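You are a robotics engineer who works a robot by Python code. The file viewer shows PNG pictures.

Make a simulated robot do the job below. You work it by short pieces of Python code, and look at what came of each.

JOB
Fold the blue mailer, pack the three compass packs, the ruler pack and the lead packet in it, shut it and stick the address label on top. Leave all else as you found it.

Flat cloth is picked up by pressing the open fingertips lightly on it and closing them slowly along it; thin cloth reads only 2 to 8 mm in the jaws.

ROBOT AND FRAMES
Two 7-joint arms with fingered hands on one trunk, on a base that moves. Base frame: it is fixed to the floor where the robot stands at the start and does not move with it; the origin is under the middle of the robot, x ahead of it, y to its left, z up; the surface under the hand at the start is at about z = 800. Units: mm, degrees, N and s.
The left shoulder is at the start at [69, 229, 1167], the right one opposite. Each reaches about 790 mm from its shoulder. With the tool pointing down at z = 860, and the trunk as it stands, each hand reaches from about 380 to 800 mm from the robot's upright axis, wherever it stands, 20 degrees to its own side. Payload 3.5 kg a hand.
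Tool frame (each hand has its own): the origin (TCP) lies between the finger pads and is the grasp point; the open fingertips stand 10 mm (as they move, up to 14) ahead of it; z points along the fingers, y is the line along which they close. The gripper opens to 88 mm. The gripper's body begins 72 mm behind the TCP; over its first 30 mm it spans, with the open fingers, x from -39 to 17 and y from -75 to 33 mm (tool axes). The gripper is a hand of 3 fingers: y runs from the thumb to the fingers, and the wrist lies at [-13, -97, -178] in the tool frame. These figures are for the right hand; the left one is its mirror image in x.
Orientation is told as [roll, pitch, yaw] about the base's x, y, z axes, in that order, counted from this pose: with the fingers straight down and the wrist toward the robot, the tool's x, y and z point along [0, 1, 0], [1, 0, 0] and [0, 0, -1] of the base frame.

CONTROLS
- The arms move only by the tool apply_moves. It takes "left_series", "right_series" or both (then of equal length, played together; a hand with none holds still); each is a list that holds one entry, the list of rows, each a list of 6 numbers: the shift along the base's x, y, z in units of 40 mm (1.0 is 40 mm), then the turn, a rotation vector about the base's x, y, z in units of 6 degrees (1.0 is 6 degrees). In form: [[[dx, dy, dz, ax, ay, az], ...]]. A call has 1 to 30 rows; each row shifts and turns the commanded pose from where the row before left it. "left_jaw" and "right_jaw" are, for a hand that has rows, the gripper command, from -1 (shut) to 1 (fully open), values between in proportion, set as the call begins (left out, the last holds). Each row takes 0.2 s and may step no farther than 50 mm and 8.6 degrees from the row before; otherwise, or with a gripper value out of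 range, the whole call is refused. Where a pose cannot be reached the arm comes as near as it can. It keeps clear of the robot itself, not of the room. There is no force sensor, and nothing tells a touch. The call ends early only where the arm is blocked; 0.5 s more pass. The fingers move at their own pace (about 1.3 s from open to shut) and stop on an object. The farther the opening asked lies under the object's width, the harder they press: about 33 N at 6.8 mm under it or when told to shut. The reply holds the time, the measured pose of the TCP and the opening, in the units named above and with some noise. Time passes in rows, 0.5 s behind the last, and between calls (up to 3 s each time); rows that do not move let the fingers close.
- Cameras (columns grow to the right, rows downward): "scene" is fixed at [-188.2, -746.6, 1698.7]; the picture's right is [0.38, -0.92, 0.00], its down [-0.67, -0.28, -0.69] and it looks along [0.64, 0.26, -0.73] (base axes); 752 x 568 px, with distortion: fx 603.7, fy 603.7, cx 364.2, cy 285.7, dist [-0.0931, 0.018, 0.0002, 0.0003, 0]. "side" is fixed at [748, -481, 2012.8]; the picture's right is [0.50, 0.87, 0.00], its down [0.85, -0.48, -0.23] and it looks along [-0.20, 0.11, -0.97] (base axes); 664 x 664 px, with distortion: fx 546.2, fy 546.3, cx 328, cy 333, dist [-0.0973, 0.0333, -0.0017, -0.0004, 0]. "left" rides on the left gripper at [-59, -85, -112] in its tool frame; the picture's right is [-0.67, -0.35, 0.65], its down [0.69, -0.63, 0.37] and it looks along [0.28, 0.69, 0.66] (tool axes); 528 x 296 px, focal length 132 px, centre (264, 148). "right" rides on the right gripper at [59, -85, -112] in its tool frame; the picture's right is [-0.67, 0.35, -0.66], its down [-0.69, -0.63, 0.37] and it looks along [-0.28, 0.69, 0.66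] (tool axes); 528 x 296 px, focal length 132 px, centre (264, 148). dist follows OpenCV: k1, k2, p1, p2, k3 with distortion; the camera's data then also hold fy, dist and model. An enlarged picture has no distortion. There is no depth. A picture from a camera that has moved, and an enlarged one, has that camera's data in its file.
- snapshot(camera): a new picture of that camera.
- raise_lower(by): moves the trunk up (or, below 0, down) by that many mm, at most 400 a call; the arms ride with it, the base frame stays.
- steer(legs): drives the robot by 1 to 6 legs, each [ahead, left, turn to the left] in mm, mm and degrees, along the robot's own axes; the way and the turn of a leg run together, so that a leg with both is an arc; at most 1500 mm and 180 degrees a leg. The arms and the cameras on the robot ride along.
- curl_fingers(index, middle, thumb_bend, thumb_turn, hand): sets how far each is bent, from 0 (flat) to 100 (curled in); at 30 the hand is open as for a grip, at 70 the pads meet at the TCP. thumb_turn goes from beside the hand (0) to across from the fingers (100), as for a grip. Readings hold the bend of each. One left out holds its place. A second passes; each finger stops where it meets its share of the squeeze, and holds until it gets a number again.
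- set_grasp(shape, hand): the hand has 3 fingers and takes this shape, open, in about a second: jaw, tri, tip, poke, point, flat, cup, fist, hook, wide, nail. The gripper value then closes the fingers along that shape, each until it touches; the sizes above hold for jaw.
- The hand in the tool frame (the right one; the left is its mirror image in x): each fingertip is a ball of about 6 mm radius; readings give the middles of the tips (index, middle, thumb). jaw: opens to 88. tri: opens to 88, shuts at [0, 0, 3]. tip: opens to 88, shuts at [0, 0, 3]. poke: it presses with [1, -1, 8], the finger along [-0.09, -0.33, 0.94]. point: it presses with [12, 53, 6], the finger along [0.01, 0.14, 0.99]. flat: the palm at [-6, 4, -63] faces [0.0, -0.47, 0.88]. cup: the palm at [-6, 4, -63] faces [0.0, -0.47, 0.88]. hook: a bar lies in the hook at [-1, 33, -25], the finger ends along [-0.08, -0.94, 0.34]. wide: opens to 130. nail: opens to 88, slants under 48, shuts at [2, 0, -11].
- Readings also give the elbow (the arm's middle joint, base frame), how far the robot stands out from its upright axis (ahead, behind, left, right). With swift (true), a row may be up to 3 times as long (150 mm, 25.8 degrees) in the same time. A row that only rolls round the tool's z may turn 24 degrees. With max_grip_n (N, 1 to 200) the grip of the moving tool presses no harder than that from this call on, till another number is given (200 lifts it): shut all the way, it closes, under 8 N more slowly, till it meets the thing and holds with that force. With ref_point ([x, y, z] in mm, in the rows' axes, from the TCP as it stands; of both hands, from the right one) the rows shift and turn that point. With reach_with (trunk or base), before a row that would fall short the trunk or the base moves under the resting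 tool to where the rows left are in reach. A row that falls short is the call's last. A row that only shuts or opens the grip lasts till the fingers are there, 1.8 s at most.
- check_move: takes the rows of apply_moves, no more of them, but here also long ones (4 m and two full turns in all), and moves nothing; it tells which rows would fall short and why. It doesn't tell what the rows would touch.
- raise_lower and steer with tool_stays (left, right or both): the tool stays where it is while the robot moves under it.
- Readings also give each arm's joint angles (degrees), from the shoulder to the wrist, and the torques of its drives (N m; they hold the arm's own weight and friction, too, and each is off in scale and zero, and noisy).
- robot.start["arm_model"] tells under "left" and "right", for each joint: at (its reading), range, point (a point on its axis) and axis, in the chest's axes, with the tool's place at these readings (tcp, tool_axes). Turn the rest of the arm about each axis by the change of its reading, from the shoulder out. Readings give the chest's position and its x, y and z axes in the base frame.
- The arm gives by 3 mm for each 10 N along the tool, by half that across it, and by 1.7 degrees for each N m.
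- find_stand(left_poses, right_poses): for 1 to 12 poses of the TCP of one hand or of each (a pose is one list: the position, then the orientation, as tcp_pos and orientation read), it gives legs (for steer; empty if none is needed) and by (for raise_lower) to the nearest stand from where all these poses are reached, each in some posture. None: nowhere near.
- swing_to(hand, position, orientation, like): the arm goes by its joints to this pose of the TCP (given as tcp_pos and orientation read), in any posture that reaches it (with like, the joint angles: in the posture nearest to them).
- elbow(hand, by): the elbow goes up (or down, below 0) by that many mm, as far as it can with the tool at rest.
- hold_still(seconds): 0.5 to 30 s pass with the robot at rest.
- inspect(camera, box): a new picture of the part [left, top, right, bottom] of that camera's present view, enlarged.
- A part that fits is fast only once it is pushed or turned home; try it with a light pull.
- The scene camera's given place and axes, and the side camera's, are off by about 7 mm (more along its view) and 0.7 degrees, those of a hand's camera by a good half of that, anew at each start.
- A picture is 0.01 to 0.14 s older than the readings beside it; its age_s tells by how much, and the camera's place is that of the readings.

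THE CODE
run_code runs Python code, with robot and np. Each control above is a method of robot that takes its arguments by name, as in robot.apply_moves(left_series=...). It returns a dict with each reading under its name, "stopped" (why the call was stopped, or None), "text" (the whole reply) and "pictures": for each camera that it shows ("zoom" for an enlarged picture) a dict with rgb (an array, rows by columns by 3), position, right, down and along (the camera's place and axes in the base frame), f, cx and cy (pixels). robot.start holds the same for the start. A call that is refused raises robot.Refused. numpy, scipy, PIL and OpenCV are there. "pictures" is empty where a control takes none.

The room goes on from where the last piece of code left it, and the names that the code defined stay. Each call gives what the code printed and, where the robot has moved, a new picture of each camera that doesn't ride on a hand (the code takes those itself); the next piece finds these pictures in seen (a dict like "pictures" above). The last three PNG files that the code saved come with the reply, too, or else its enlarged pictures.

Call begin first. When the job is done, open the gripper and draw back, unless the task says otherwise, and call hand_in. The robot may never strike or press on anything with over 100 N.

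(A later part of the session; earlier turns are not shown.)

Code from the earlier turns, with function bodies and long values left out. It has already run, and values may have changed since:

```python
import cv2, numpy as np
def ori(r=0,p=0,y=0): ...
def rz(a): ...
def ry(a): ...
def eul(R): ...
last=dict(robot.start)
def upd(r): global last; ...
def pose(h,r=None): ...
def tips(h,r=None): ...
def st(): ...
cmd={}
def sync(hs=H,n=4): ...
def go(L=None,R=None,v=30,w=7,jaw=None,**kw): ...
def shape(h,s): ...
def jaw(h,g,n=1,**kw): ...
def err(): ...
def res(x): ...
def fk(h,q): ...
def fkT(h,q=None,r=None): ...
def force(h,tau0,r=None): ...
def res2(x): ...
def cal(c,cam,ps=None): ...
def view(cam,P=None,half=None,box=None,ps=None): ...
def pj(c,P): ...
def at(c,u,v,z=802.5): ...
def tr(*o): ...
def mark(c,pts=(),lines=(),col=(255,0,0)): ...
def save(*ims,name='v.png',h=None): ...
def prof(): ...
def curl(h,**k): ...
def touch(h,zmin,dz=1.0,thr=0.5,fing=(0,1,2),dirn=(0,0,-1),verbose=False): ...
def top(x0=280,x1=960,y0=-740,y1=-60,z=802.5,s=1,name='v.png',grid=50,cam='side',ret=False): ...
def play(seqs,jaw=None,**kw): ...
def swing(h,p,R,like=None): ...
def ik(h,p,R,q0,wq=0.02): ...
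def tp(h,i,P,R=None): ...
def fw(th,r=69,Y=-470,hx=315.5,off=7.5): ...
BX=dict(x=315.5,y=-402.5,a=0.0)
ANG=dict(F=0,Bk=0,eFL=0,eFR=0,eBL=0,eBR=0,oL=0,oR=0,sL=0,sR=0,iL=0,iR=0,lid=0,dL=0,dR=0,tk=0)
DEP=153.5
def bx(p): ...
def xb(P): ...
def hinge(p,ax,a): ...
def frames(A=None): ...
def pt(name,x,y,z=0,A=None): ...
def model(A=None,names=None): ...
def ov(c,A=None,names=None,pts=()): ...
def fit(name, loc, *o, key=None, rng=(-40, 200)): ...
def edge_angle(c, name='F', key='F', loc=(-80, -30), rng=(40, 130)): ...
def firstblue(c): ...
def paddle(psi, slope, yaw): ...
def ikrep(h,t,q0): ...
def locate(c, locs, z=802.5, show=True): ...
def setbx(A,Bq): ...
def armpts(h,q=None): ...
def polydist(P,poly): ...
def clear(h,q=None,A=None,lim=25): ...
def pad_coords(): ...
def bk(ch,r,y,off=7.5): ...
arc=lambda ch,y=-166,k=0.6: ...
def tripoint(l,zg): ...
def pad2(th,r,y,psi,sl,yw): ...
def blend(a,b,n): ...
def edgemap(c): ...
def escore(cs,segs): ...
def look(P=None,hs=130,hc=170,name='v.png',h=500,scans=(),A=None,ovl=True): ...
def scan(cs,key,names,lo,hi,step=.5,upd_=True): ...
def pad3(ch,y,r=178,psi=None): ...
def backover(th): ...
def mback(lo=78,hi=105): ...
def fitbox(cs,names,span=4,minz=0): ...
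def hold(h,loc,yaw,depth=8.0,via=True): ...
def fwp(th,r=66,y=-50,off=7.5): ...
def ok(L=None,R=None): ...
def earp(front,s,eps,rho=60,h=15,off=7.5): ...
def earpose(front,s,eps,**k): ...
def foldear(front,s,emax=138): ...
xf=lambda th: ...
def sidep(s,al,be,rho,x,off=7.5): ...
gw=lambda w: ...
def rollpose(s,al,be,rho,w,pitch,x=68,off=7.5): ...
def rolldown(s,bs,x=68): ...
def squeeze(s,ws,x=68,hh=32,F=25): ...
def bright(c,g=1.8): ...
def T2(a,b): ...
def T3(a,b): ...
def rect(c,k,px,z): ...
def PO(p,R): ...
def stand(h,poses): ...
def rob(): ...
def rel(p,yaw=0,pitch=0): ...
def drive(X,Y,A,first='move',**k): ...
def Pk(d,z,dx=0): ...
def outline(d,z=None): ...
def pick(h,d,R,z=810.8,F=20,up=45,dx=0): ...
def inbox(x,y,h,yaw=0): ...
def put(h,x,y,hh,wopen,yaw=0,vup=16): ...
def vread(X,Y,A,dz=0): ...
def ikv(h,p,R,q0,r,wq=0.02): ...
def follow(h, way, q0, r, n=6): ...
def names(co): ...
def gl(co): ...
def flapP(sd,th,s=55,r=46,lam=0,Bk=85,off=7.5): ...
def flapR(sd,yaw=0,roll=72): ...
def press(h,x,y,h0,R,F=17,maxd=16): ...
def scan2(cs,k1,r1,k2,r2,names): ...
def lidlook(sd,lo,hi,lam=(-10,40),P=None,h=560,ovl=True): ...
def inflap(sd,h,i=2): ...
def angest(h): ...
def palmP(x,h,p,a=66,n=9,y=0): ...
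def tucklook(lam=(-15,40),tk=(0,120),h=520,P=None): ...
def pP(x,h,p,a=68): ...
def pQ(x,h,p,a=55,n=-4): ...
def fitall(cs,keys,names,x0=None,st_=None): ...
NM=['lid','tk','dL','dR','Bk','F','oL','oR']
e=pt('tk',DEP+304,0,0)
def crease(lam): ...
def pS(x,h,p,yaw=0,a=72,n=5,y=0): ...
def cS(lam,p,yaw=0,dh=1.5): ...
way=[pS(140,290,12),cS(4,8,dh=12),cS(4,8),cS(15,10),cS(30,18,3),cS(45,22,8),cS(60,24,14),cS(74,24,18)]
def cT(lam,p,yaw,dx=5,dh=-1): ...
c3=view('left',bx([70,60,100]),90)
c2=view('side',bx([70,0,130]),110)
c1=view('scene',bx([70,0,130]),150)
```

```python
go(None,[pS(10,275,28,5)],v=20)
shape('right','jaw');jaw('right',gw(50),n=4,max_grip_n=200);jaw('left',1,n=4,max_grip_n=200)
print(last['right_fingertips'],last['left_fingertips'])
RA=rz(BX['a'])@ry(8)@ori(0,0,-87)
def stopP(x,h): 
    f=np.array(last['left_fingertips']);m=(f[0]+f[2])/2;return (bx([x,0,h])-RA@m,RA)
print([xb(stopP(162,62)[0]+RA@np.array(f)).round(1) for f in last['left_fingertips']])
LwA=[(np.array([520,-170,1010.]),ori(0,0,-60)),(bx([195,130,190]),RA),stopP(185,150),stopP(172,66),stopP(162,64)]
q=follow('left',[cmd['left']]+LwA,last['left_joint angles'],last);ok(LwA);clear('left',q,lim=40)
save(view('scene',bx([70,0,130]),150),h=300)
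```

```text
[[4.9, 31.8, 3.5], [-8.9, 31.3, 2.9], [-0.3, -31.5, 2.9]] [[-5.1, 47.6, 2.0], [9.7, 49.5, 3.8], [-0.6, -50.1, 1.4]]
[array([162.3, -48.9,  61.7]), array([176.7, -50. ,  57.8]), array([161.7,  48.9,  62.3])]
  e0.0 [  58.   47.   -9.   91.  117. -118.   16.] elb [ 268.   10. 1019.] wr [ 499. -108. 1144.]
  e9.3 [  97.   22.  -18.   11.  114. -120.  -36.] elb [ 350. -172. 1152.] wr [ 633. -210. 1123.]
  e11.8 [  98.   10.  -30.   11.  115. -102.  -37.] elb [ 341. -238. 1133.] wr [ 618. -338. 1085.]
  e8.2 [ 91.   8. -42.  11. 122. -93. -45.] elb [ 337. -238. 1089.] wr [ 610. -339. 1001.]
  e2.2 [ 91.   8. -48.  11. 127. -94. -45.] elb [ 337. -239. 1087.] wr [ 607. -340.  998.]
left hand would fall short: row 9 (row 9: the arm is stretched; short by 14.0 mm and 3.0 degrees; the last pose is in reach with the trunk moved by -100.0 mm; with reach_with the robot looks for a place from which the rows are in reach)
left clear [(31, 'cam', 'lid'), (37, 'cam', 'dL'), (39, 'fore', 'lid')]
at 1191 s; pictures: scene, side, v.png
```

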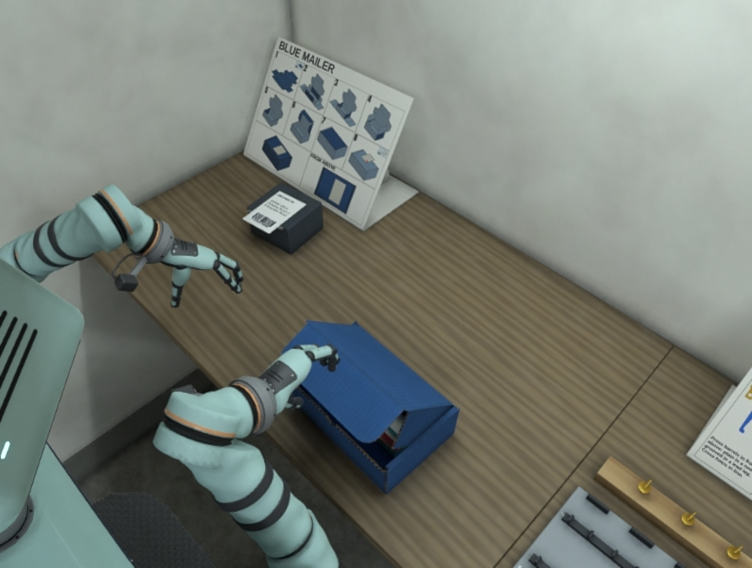

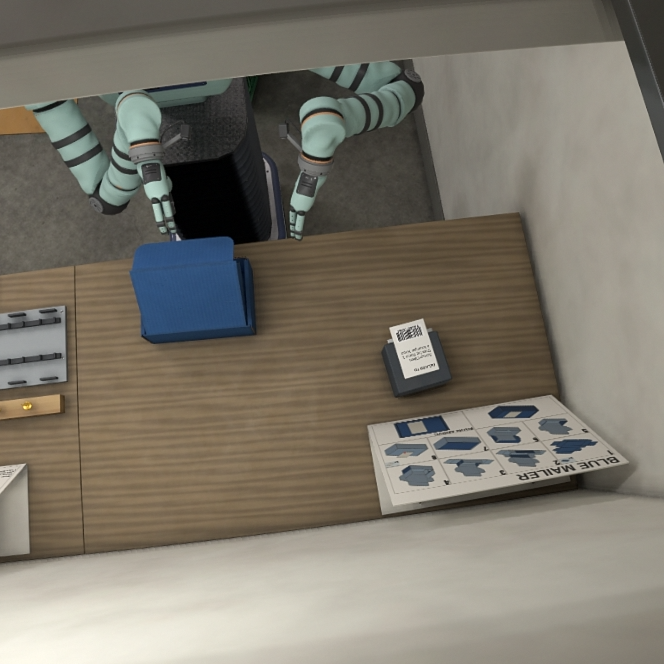

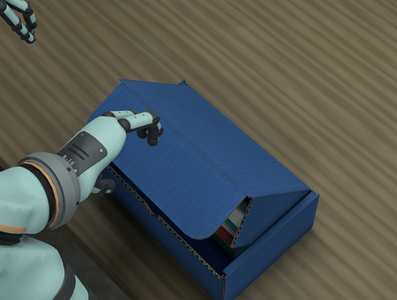

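```python
def brk(phi,th,r,offF=8.,offT=7.5,y=0):
    f=np.array(last['right_fingertips']) if 0 else FT0
    Ft=(f[0]+f[1])/2;Tt_=f[2];D=np.linalg.norm((Ft-Tt_)[1:])
    t=np.radians(th);T=r*np.array([np.cos(t),-np.sin(t)])+offT*np.array([np.sin(t),np.cos(t)])
    dy=offF-T[1];Fp=np.array([T[0]-np.sqrt(D*D-dy*dy),offF])
    ph=np.radians(phi);u=np.array([-np.cos(ph),np.sin(ph)]);v=np.array([np.sin(ph),np.cos(ph)]);c=np.array([153.5,80.5])+150.5*u
    Tw=c+T[0]*u+T[1]*v;Fw=c+Fp[0]*u+Fp[1]*v;e=Fw-Tw;p=np.degrees(np.arctan2(e[1],e[0]))
    R=rz(BX['a'])@ori(0,-p,0)
    return (bx([Tw[0],y,Tw[1]])-R@Tt_,R)
FT0=np.array(last['right_fingertips'])
drive(-35,-404,-15);st()
BW=[brk(46,55,50,offF=25,offT=25),brk(43.5,58,50),brk(37,75,50),brk(35,90,50),brk(35,107,50),brk(24,107,48),brk(19,103,38)]
for b in BW: print(xb(b[0]).round(),eul(b[1]).round())
q=follow('right',[cmd['right']]+BW,last['right_joint angles'],last);ok(None,BW);clear('right',q,lim=40)
LwA=[(np.array([520,-190,1020.]),ori(0,0,-60)),(bx([190,130,190]),RA),stopP(182,150),stopP(172,66),stopP(162,64)]
q=follow('left',[cmd['left']]+LwA,last['left_joint angles'],last);ok(LwA);clear('left',q,lim=40)
save(view('scene',bx([70,0,130]),150),h=300)
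```

```text
robot [ -36.6 -402.9] -15.1
left [ 436.7 -260.4  992.3] [  0.   -0.2 -40. ] w 82.3 jaw J [30.9, 65.9, 2.3, 134.8, 105.8, -108.6, 62.3] elb [ 270.5   32.9 1022.8]
right [ 364.3 -508.  1027.2] [ -0.1 -27.7 -12.3] w 48.6 jaw J [48.7, -3.4, -41.3, 135.5, 45.2, -165.4, 107.0] elb [ 171.3 -633.8  896.5]
robot [ -36.6 -402.9] -15.1 trunk [-204.0, 250.0] t 1192.4
[ 26.   0. 213.] [ 0. -9. -2.]
[ 25.   0. 184.] [ 0. -4. -2.]
[ 17.   0. 161.] [  0. -23.  -2.]
[ 21.   0. 149.] [  0. -32.  -2.]
[ 33.   0. 141.] [  0. -32.  -2.]
[ 25.   0. 117.] [  0. -39.  -2.]
[ 26.   0. 110.] [  0. -29.  -2.]
  e0.0 [  67.  -12.  -33.  101.   56. -148.  101.] elb [ 227. -582.  969.] wr [ 357. -406. 1137.]
  e0.0 [  65.  -12.  -33.   98.   57. -147.  101.] elb [ 221. -584.  960.] wr [ 367. -407. 1115.]
  e0.0 [  62.    1.  -53.  110.   39. -129.  104.] elb [ 219. -645.  945.] wr [ 321. -405. 1062.]
  e0.0 [  63.    6.  -62.  111.   27. -121.  109.] elb [ 221. -668.  948.] wr [ 310. -404. 1031.]
  e0.0 [  64.    7.  -63.  108.   26. -117.  109.] elb [ 224. -672.  954.] wr [ 322. -405. 1022.]
  e0.0 [  63.    9.  -71.  108.   16. -114.  115.] elb [ 217. -683.  946.] wr [ 306. -404.  983.]
  e0.0 [  62.    7.  -65.  107.   27. -116.  110.] elb [ 217. -675.  944.] wr [ 320. -405.  998.]
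right clear [(22, 'flange', 'tk')]
  e0.0 [  37.   63.    9.  105.  124. -116.   23.] elb [ 291.   21. 1021.] wr [ 499. -128. 1154.]
  e0.0 [  69.   44.   -9.   57.  132. -135.   -4.] elb [ 387. -115. 1058.] wr [ 640. -211. 1123.]
  e0.0 [  71.   29.  -12.   57.  113. -121.   -6.] elb [ 391. -192. 1033.] wr [ 630. -342. 1084.]
  e0.0 [  62.   26.  -11.   58.  105. -113.  -16.] elb [ 370. -190.  987.] wr [ 620. -341. 1000.]
  e0.0 [  60.   26.  -11.   62.  105. -113.  -13.] elb [ 365. -183.  978.] wr [ 610. -341.  998.]
left clear [(14, 'fore', 'dL'), (14, 'fore', 'lid'), (18, 'fore', 'tk'), (27, 'fore', 'lid'), (30, 'fore', 'dL')]
at 1192 s; pictures: scene, side, v.png
```

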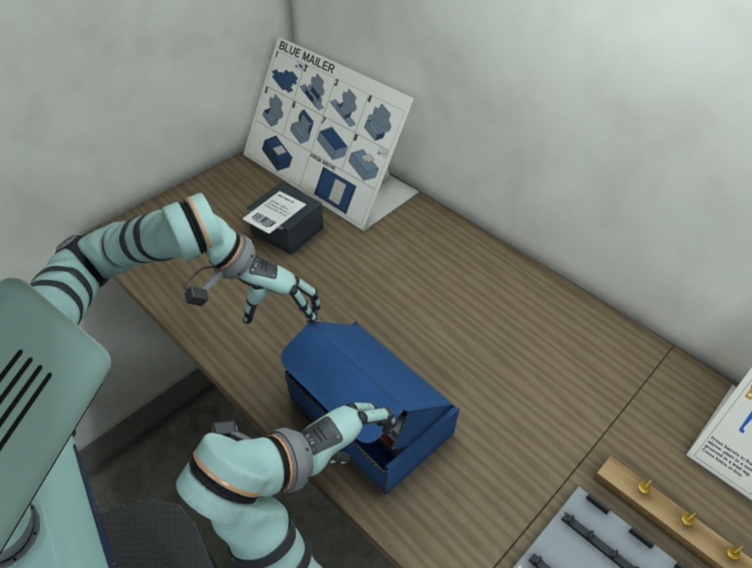

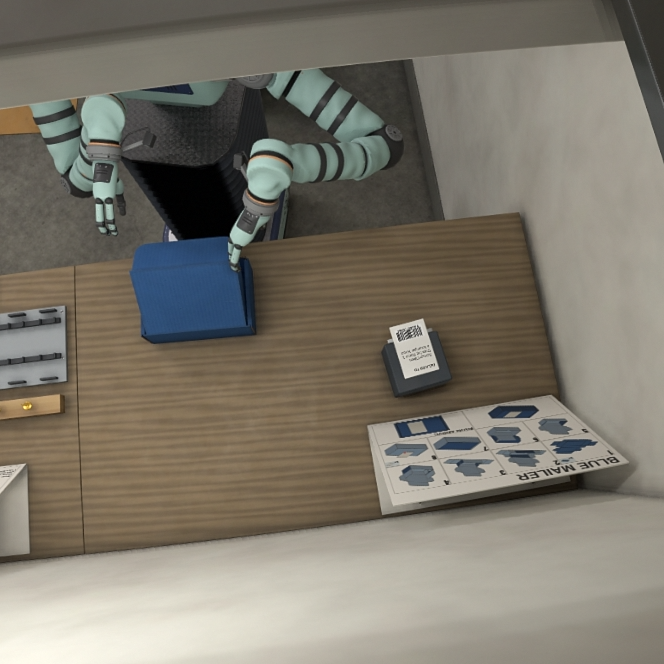

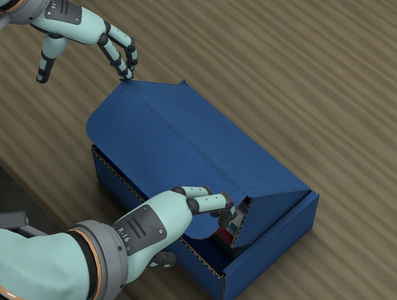

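```python
print([xb(t).round() for t in tips('left')])
go([cmd['left'][0]+[0,25,40]],v=15)
go([(np.array([530,-180,1040.]),ori(0,0,-60)),(bx([190,130,200]),RA)],v=26)
r_=upd(robot.elbow(hand='left',by=60));go([stopP(182,160)],v=22);st();clear('left',lim=50)
c2=view('side',bx([70,0,130]),110);c1=view('scene',bx([70,0,130]),150)
fitall([c1,c2],['Bk','lid','tk','F'],NM)
save(ov(c2,None,NM),ov(c1,None,NM),h=500)
q=follow('left',[cmd['left'],stopP(162,64)],last['left_joint angles'],last);clear('left',q,lim=50)
```

```text
[array([ 51., 104., 189.]), array([ 62., 114., 187.]), array([-23., 167., 189.])]
left [ 600.8 -404.8  961.6] [ -8.    0.5 -89.3] w 82.3 jaw J [81.2, 45.6, -50.3, 57.5, 135.7, -95.4, -17.8] elb [ 402.3 -148.  1103.5]
right [ 364.  -508.2 1026.2] [ -0.  -27.6 -12.3] w 48.6 jaw J [48.6, -3.3, -41.6, 135.5, 45.0, -165.3, 107.1] elb [ 171.5 -635.9  897. ]
robot [ -36.7 -402.8] -15.1 trunk [-204.0, 250.0] t 1199.4
left clear []
{'x': 414.3, 'y': -396.6, 'a': -2.3} {'Bk': 90.4, 'lid': 46.1, 'tk': 65.1, 'F': 87.6} 0.084
  e0.0 [ 70.  44. -51.  63. 127. -84. -24.] elb [ 389. -131. 1048.] wr [ 610. -341.  998.]
left clear [(33, 'cam', 'lid'), (38, 'cam', 'dL')]
at 1199 s; pictures: scene, side, v.png
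```

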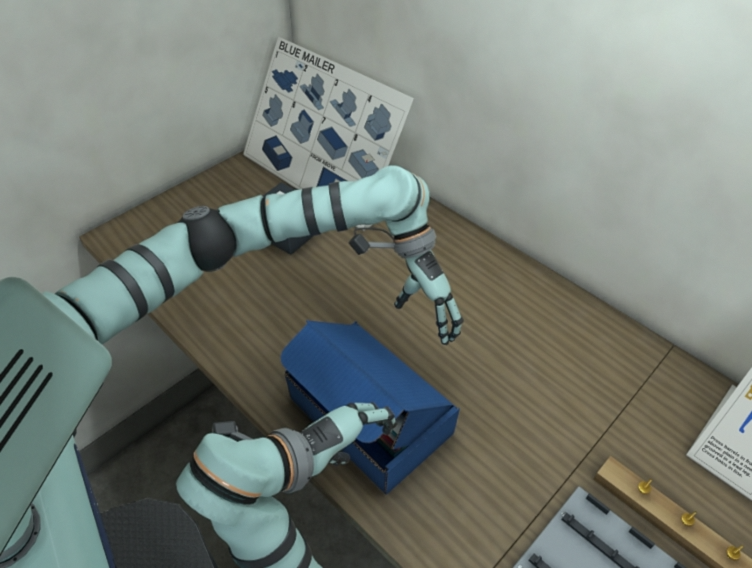

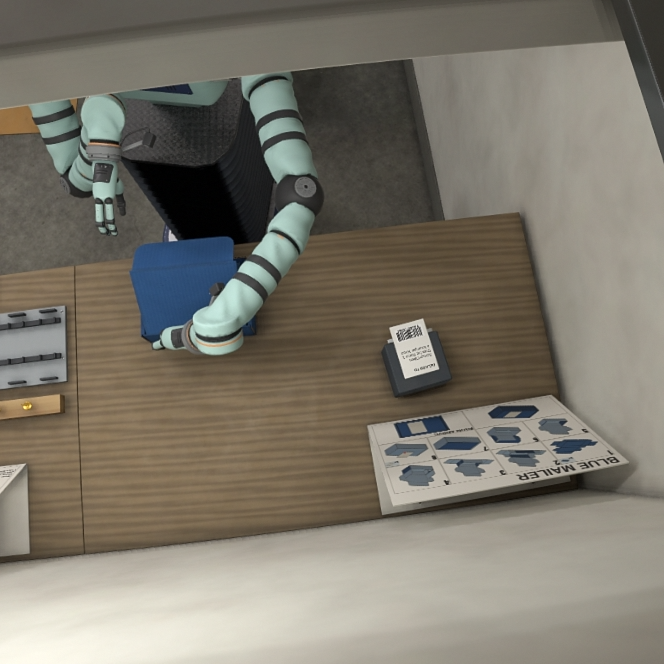

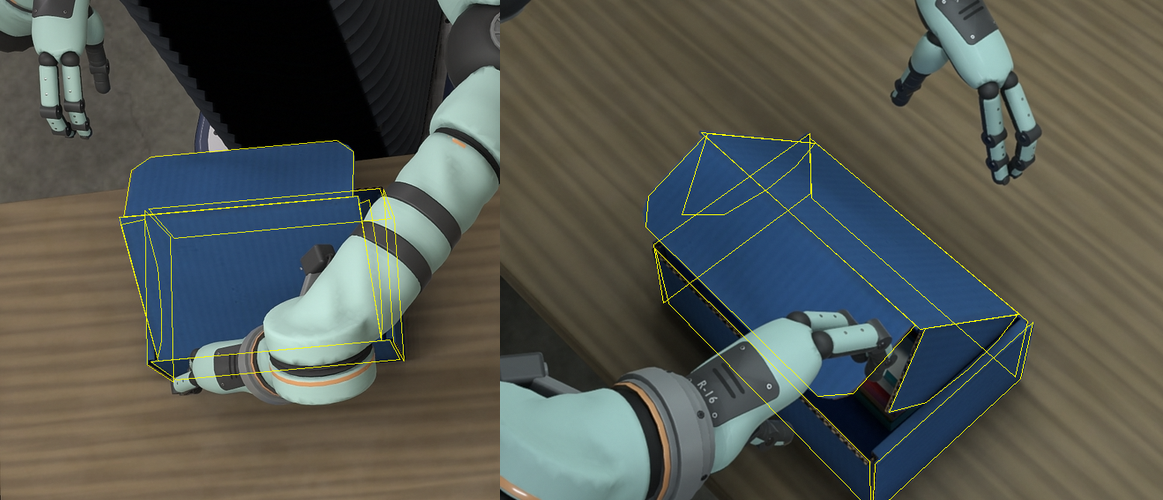

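```python
BW=[brk(46,55,50,offF=25,offT=25),brk(43.8,60,50,offF=9,offT=8)]
go([stopP(175,66),stopP(175,66)],[(bx([-10,-30,240]),ori(0,-12,-3)),BW[0]],v=18)
e=cmd['left'][0]-pose('left')[0];print(e)
go([stopP(163,64)],[BW[1]],v=5);clear('left',lim=30);clear('right',lim=30)
print([xb(t).round(1) for t in tips('left')],[xb(t).round(1) for t in tips('right')])
def shot(h=480,fit=None,ovl=True):
    c2=view('side',bx([60,0,110]),100);c1=view('scene',bx([60,-20,100]),130);c3=view('right',box=[110,40,390,296])
    if fit: fitall([c1,c2,c3] if 0 else [c1,c2],fit,NM)
    nm=['lid','tk','F','dR','dL']
    save(*([ov(c,None,nm) for c in (c2,c1,c3)] if ovl else (c2,c1,c3)),h=h);return c2,c1,c3
c2,c1,c3=shot(fit=['lid','tk'])
```

```text
["right hand out of reach, approached as far as the arm can: row 4 (row 4: the arm would meet the robot's body; short by 15.0 mm and 3.0 degrees)", "left joints allow a turn about the tool's z of: [20.0, -170.0]", "right joints allow a turn about the tool's z of: [0.0, -180.0]"]
left wanted [ 592.3 -404.8  868.8] at [ 596.6 -405.5  899.6] [ -8.    0.5 -89.3]
right wanted [ 440.6 -397.3 1014.9] at [ 383.3 -469.6 1035.1] [ -0.4 -20.3  -7.5]
Traceback (most recent call last):
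  File "code161", line 2, in <module>
    go([stopP(175,66),stopP(175,66)],[(bx([-10,-30,240]),ori(0,-12,-3)),BW[0]],v=18)
    ~~^^^^^^^^^^^^^^^^^^^^^^^^^^^^^^^^^^^^^^^^^^^^^^^^^^^^^^^^^^^^^^^^^^^^^^^^^^^^^^
  File "code9", line 59, in go
    return play(plan(tg,v,w),jaw,**kw)
  File "code25", line 17, in play
    raise Short()
Short
at 1201 s; pictures: scene, side
```

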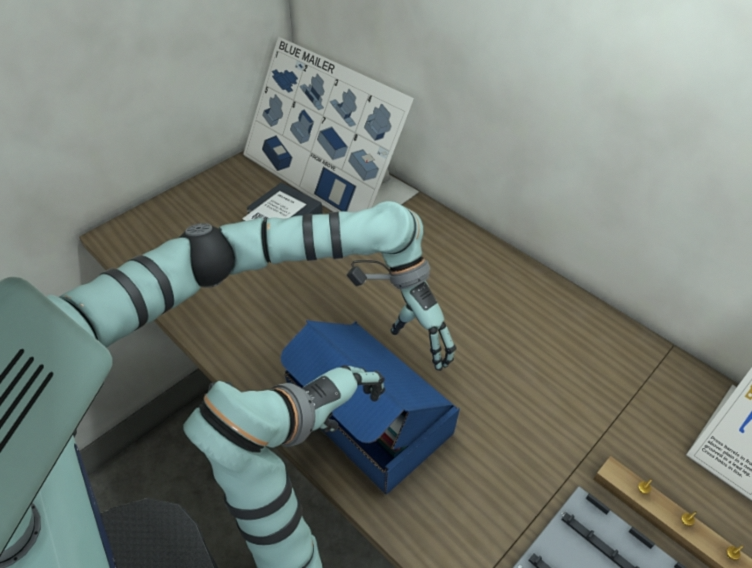

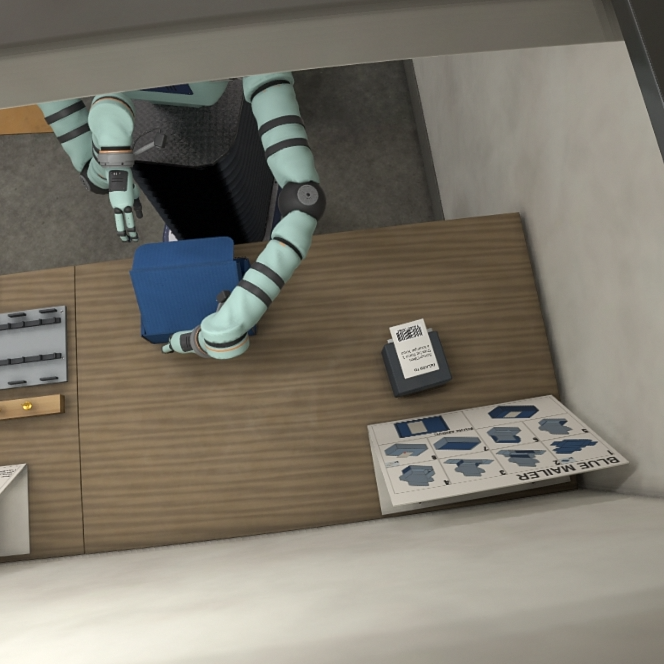

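```python
r_=upd(robot.elbow(hand='right',by=150));sync();st()
BWall=[(bx([-10,-30,240]),ori(0,-12,-3))]+BW+[brk(37,75,50),brk(35,90,50),brk(35,107,50),brk(24,107,48),brk(19,103,38)]
print(ok([stopP(175,66),stopP(175,66),stopP(163,64)],BWall))
save(view('scene',bx([70,0,130]),150),h=300)
```

```text
left [ 596.9 -404.6  899.4] [ -8.    0.4 -89.2] w 82.3 jaw J [75.3, 44.3, -51.3, 58.6, 131.3, -88.5, -23.4] elb [ 394.2 -141.9 1071.4]
right [ 383.3 -469.6 1035.1] [ -0.4 -20.4  -7.5] w 48.6 jaw J [51.8, -13.8, -35.0, 125.8, 47.0, -164.5, 100.0] elb [ 178.7 -581.8  914.5]
robot [ -36.7 -402.8] -15.1 trunk [-204.0, 250.0] t 1203.0
right hand would fall short: row 1, 2 (row 1: the arm would meet the robot's body; short by 24.0 mm and 5.0 degrees; another posture of the arm reaches the last pose; with reach_with the robot looks for a place from which the rows are in reach)
False
at 1203 s; pictures: scene, side, v.png
```

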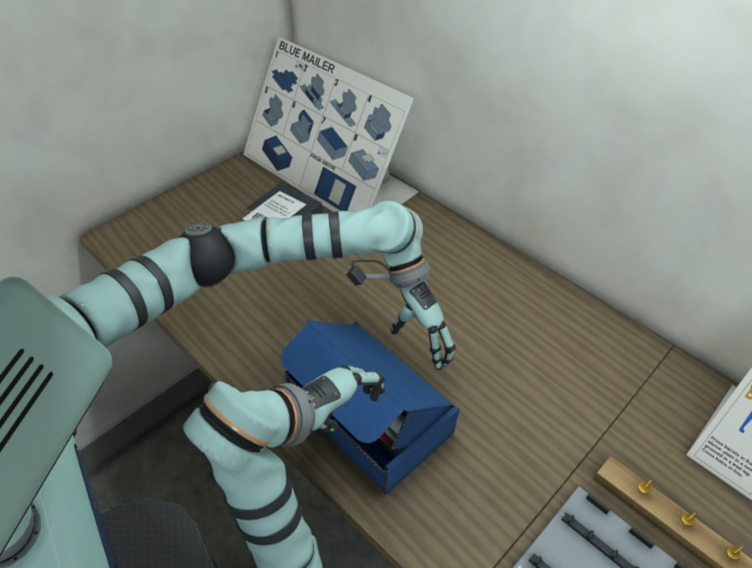

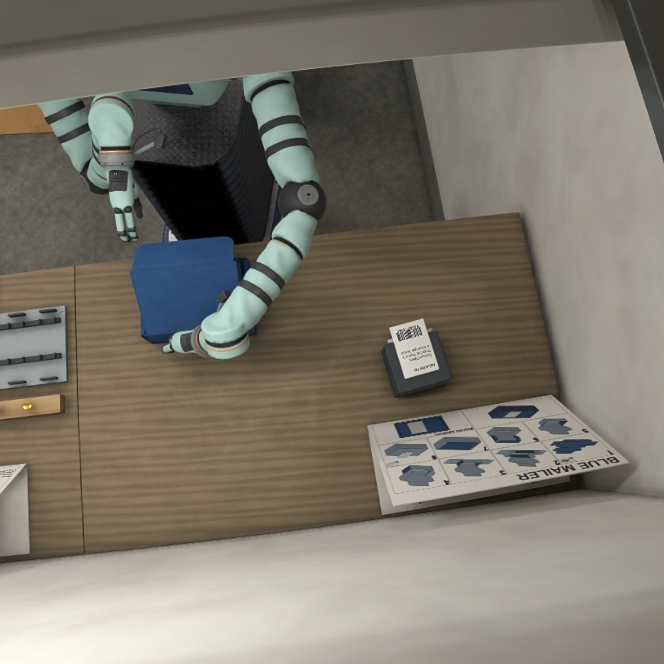

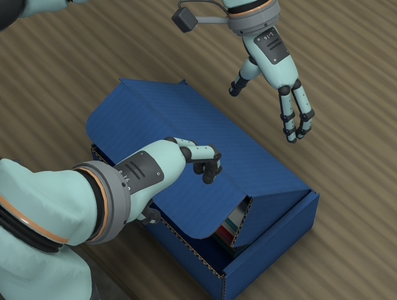

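```python
way=[(np.array([385,-590,1030.]),ori(0,-12,30))]
follow('right',[cmd['right']]+way,last['right_joint angles'],last)
if ok(None,way):
    go(None,way,v=22);r_=upd(robot.elbow(hand='right',by=150));print(r_['text'][:150]);sync();st()
    BWall=[(bx([-10,-30,240]),ori(0,-12,-3))]+BW+[brk(37,75,50),brk(35,90,50),brk(35,107,50),brk(24,107,48),brk(19,103,38)]
    follow('right',[cmd['right']]+BWall,last['right_joint angles'],last)
    print(ok([stopP(175,66),stopP(175,66),stopP(163,64)],BWall))
save(view('scene',bx([70,0,130]),150),h=300)
```

```text
e0.0 [  51.    7.   -0.  129.  103. -156.   67.] elb [ 185. -703.  914.] wr [ 313. -646. 1148.]
clock: 1206.0
left_tcp_pos: [397.5, -601.2, 898.9]
left_orientation: [-8.0, 0.5, -111.5]
left_grip_width: 82.3
left_shape: jaw
left_bend: [31.0, 30.0,
left [ 595.7 -405.3  899. ] [ -8.    0.5 -89.2] w 82.3 jaw J [75.4, 44.6, -51.3, 59.0, 131.4, -88.5, -23.2] elb [ 395.4 -141.6 1072.1]
right [ 382.5 -592.1 1029.1] [  0.  -12.   29.6] w 48.6 jaw J [67.3, 58.1, -36.3, 130.6, 88.7, -85.5, 61.8] elb [ 146.6 -901.4 1079.4]
robot [ -36.7 -402.8] -15.1 trunk [-204.0, 250.0] t 1208.1
  e0.0 [ 103.   25.  -66.  115.   92. -125.  137.] elb [ 278. -718. 1169.] wr [ 312. -434. 1159.]
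  e0.0 [  99.   18.  -66.  102.   85. -118.  126.] elb [ 284. -688. 1140.] wr [ 356. -407. 1137.]
  e0.0 [  96.   17.  -67.  101.   83. -116.  125.] elb [ 284. -688. 1122.] wr [ 362. -407. 1112.]
  e0.0 [  93.   16.  -76.  110.   64. -121.  137.] elb [ 281. -690. 1097.] wr [ 321. -405. 1062.]
  e0.0 [  91.   15.  -83.  111.   53. -124.  142.] elb [ 280. -687. 1083.] wr [ 310. -405. 1031.]
  e0.0 [  92.   15.  -84.  109.   51. -119.  141.] elb [ 280. -687. 1085.] wr [ 322. -405. 1022.]
  e0.0 [  88.   13.  -90.  108.   42. -123.  147.] elb [ 275. -681. 1061.] wr [ 306. -405.  983.]
  e0.0 [  90.   14.  -86.  107.   50. -117.  141.] elb [ 278. -686. 1072.] wr [ 319. -405.  998.]
True
at 1208 s; pictures: scene, side, v.png
```

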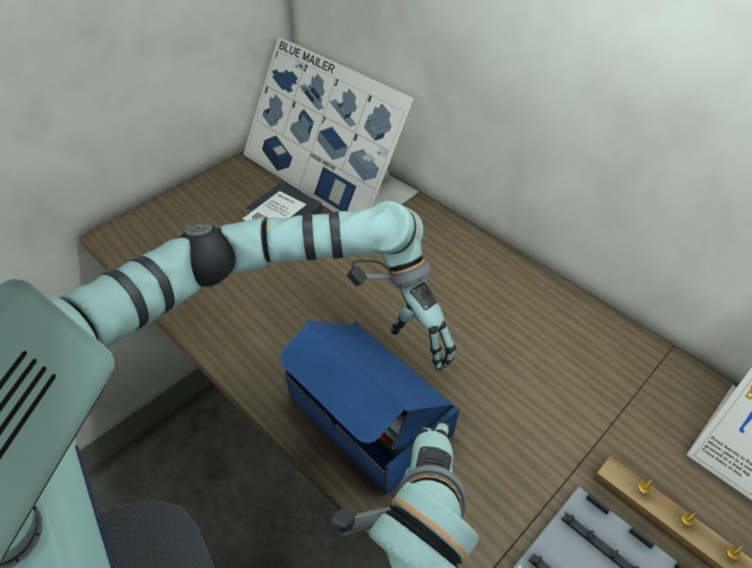

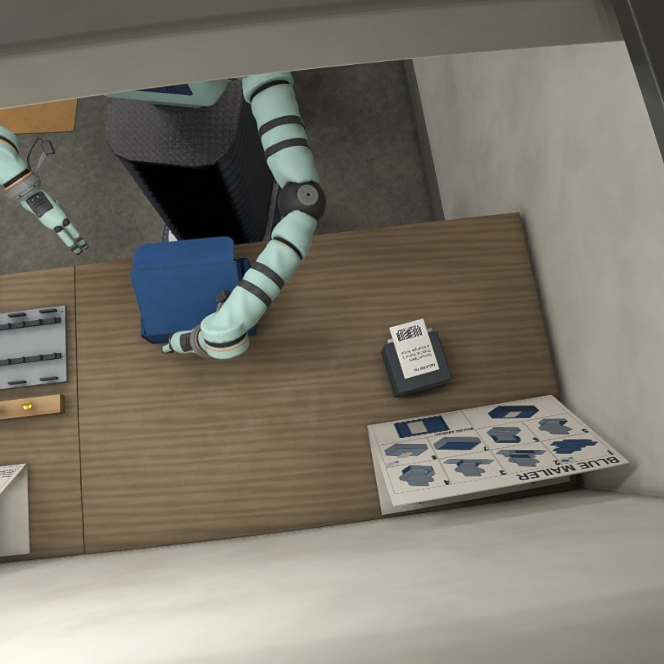

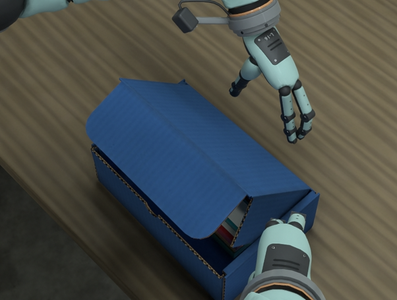

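```python
go([stopP(175,66),stopP(175,66)],[(bx([-10,-30,240]),ori(0,-12,-3)),BW[0]],v=20)
e=cmd['left'][0]-pose('left')[0];print(e)
go([stopP(163,64)],[BW[1]],v=5);clear('left',lim=30);clear('right',lim=30)
print([xb(t).round(1) for t in tips('left')],[xb(t).round(1) for t in tips('right')])
def shot(h=480,fit=None,ovl=True):
    c2=view('side',bx([60,0,110]),100);c1=view('scene',bx([60,-20,100]),130);c3=view('right',box=[90,20,370,276])
    if fit: fitall([c1,c2],fit,NM)
    nm=['lid','tk','F','dR','dL']
    save(*([ov(c,None,nm) for c in (c2,c1,c3)] if ovl else (c2,c1,c3)),h=h);return c2,c1,c3
c2,c1,c3=shot();st()
```

```text
[-1.2 -2.1 -0.1]
left clear []
right clear []
[array([163.7, -48.1,  64. ]), array([178.2, -49.3,  60.1]), array([163.9,  49.7,  64.8])] [array([ 59.8,   6.6, 185.1]), array([ 59.4,  -7.2, 185.7]), array([ -3.1,   0.9, 178.6])]
left [ 581.1 -403.6  867.2] [ -8.1   0.5 -89.8] w 82.3 jaw J [71.0, 45.0, -51.1, 63.5, 128.3, -84.7, -24.1] elb [ 388.7 -130.9 1050.3]
right [ 442.2 -396.2  986.5] [ 0.  -6.5 -1.9] w 48.6 jaw J [97.6, 16.9, -67.6, 100.9, 83.3, -115.7, 124.5] elb [ 284.4 -686.8 1129.2]
robot [ -36.7 -402.8] -15.1 trunk [-204.0, 250.0] t 1213.1
at 1213 s; pictures: scene, side, v.png
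```

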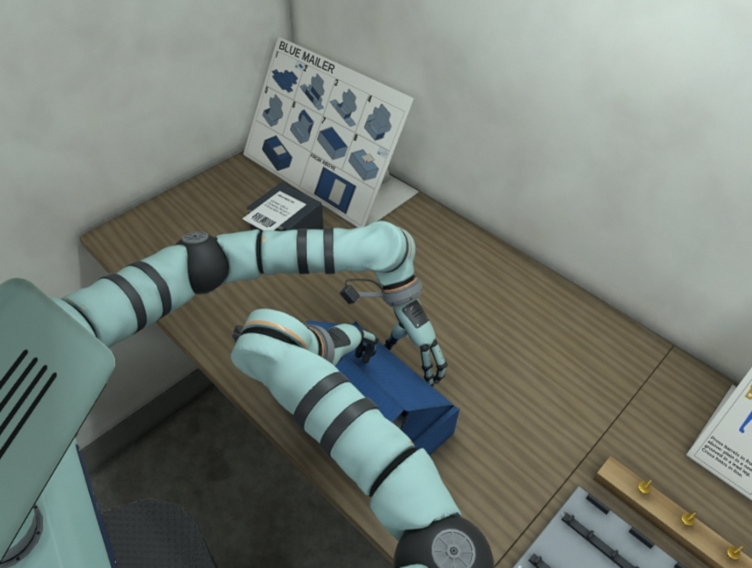

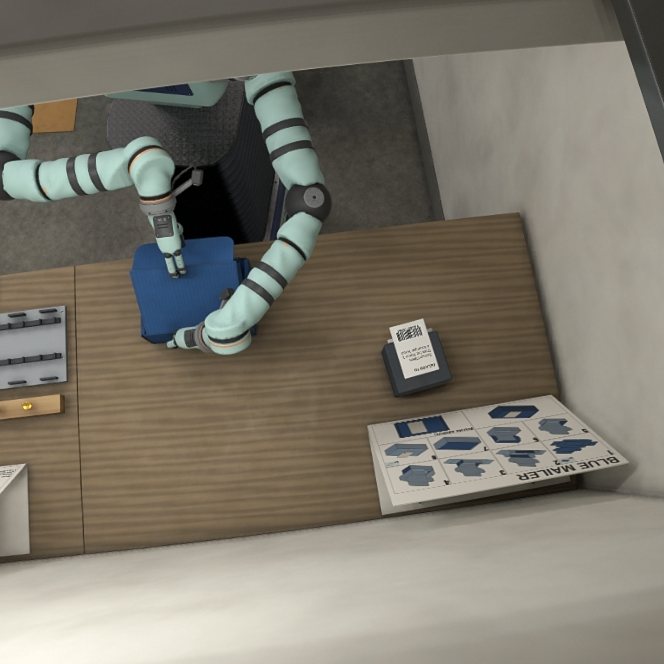

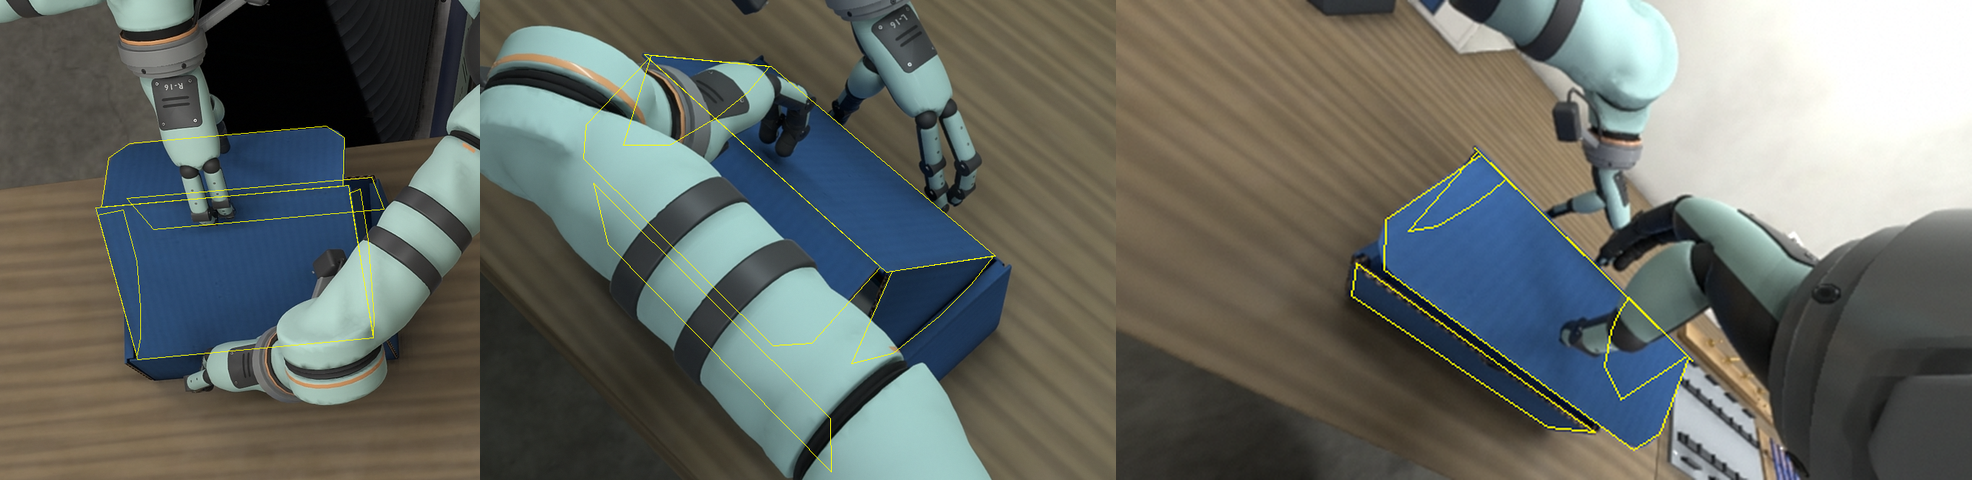

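```python
go(None,[brk(40,67,50),brk(37,77,50),brk(35,90,50),brk(35,100,50),brk(35,108,50)],v=4,w=2.5)
print([xb(t).round(1) for t in tips('left')],[xb(t).round(1) for t in tips('right')])
c2=view('side',bx([60,0,110]),100);c1=view('scene',bx([60,-20,100]),130);c3=view('right',box=[90,20,370,276])
ANG.update(lid=55,tk=103)
scan([c1,c2,c3],'lid',['lid','dR'],48,66,.5);scan([c3,c1],'tk',['tk'],85,115,.5)
nm=['lid','tk','F','dR','dL'];save(*[ov(c,None,nm) for c in (c2,c1,c3)],h=480);save(c3,name='b.png',h=500)
print(xb(pt('tk',DEP+304,0,0)))
```

```text
[array([163.8, -48.5,  63.6]), array([178.2, -49.7,  59.7]), array([163.8,  49.3,  64.4])] [array([ 64.6,   7.3, 155.6]), array([ 63.9,  -6.5, 155.9]), array([ 10.1,   2. , 122.9])]
lid 53.5 score 0.080 mean 0.047
tk 101.0 score 0.132 mean 0.102
[  0.3   0.  103. ]
at 1217 s; pictures: scene, side, v.png, b.png
```

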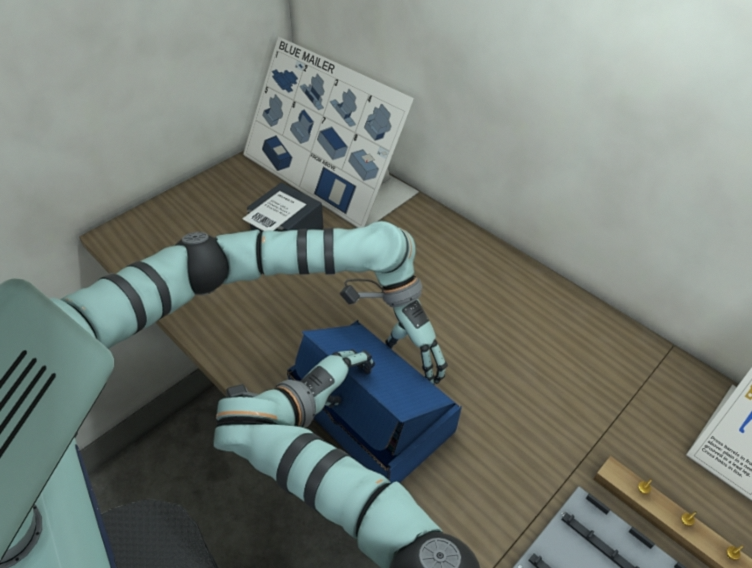

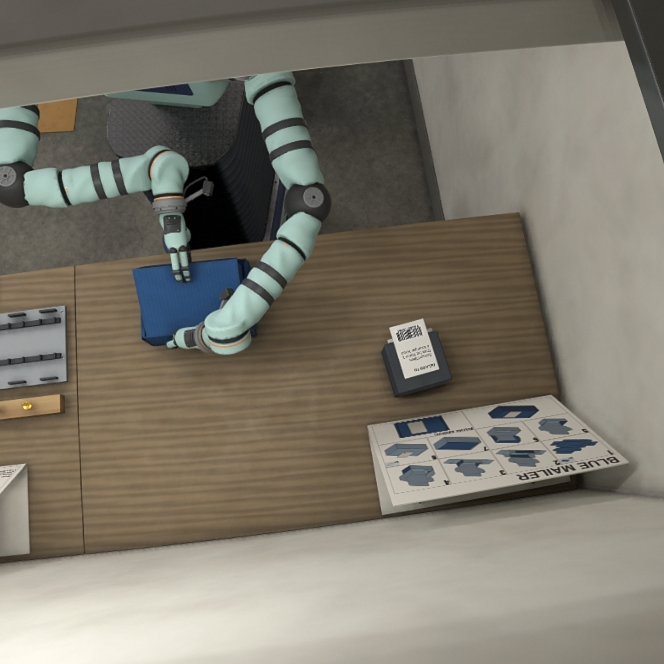

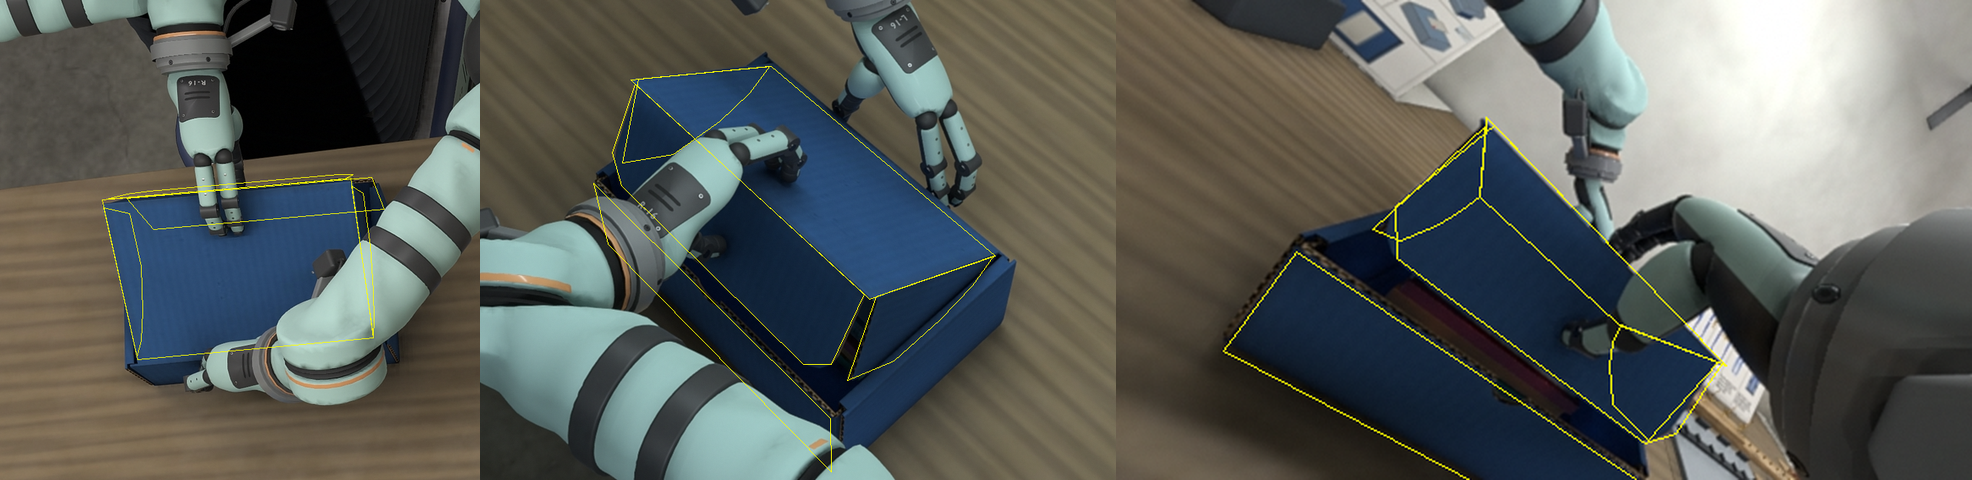

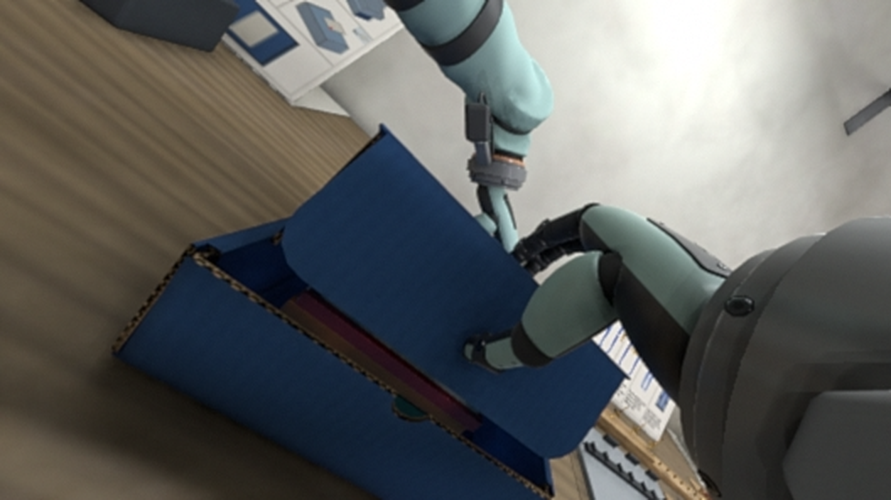

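```python
fitall([c1,c2,c3],['Bk','lid','tk','F'],NM,[417,-396.5,-2.3,90,54,100,88])
def gap():
    hg=xb(pt('lid',DEP+80.5,0,0));tip=xb(pt('tk',DEP+304,0,-1.5));w=xb(pt('F',-80,0,1.5))
    print('tip',tip.round(1),'wall top inner',w.round(1),'clearance %.1f'%(np.linalg.norm(w-hg)-np.linalg.norm(tip-hg)))
gap()
save(*[ov(c,None,NM) for c in (c1,c3)],h=600)
```

```text
{'x': 419.3, 'y': -397.1, 'a': -2.0} {'Bk': 91.1, 'lid': 54.3, 'tk': 99.2, 'F': 85.4} 0.094
tip [ -4.5  -0.  100.7] wall top inner [-5.  -0.  79.9] clearance -0.9
at 1217 s; pictures: v.png
```

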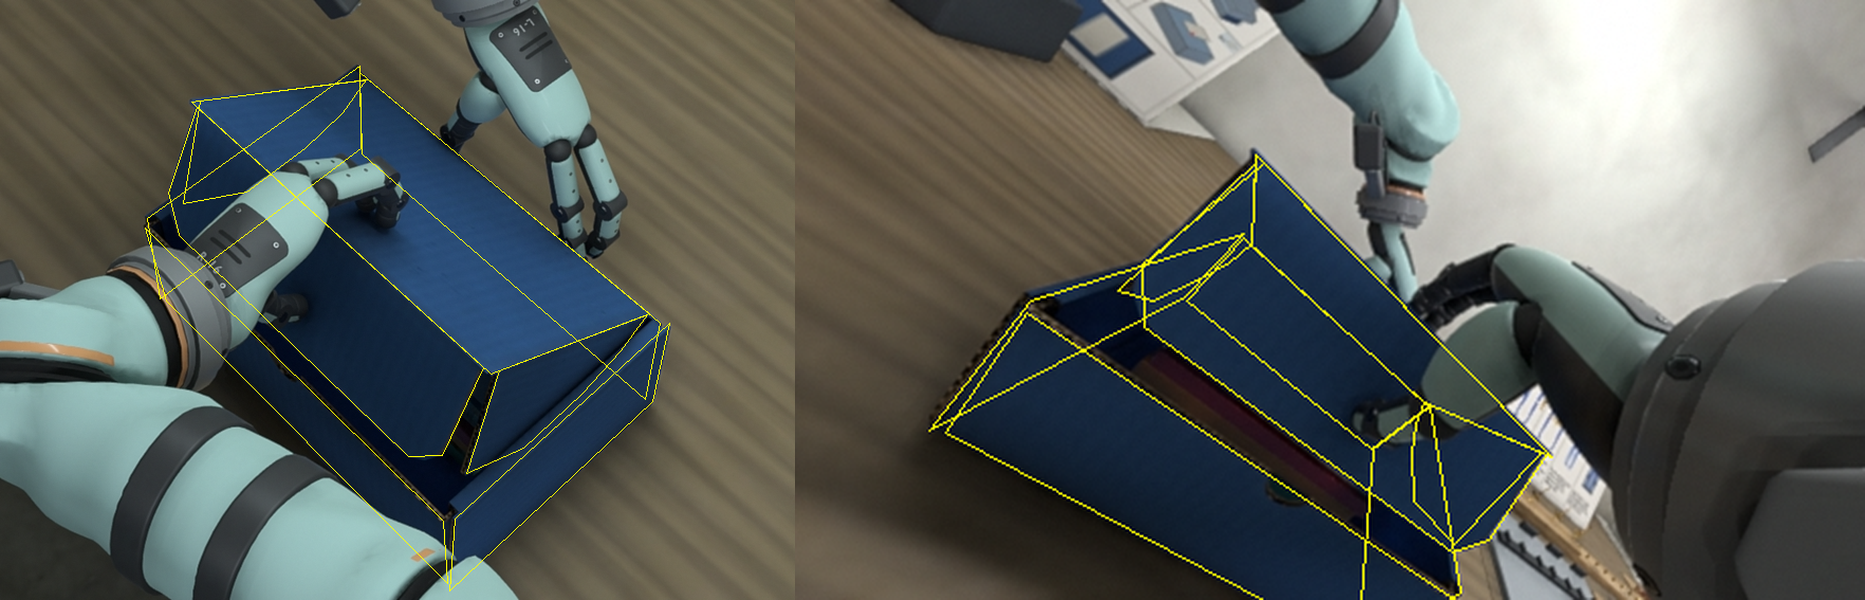

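```python
go(None,[brk(34.5,110.5,50),brk(31,110.5,50)],v=3,w=2)
def shot3(x0,h=560):
    c2=view('side',bx([60,0,110]),100);c1=view('scene',bx([60,-20,100]),130);c3=view('right',box=[90,20,370,276])
    fitall([c1,c2,c3],['Bk','lid','tk','F'],NM,[BX['x'],BX['y'],BX['a']]+x0);gap()
    save(ov(c1,None,NM),ov(c3,None,NM),h=h);save(c1,c3,name='b.png',h=h);return c2,c1,c3
print([xb(t).round(1) for t in tips('left')],[xb(t).round(1) for t in tips('right')])
c2,c1,c3=shot3([91,58,106,86.5])
```

```text
[array([158.8, -50.7,  62.9]), array([172.9, -49.9,  59.8]), array([160. ,  45.5,  65.2])] [array([ 60.5,   6.5, 147.2]), array([ 59.8,  -7.3, 147.4]), array([  7.6,   1.3, 112.1])]
{'x': 417.2, 'y': -396.8, 'a': -2.2} {'Bk': 89.4, 'lid': 59.1, 'tk': 106.5, 'F': 86.3} 0.089
tip [ 5.7 -0.  88.9] wall top inner [-3.7  0.  79.9] clearance 9.2
at 1219 s; pictures: scene, side, v.png, b.png
```

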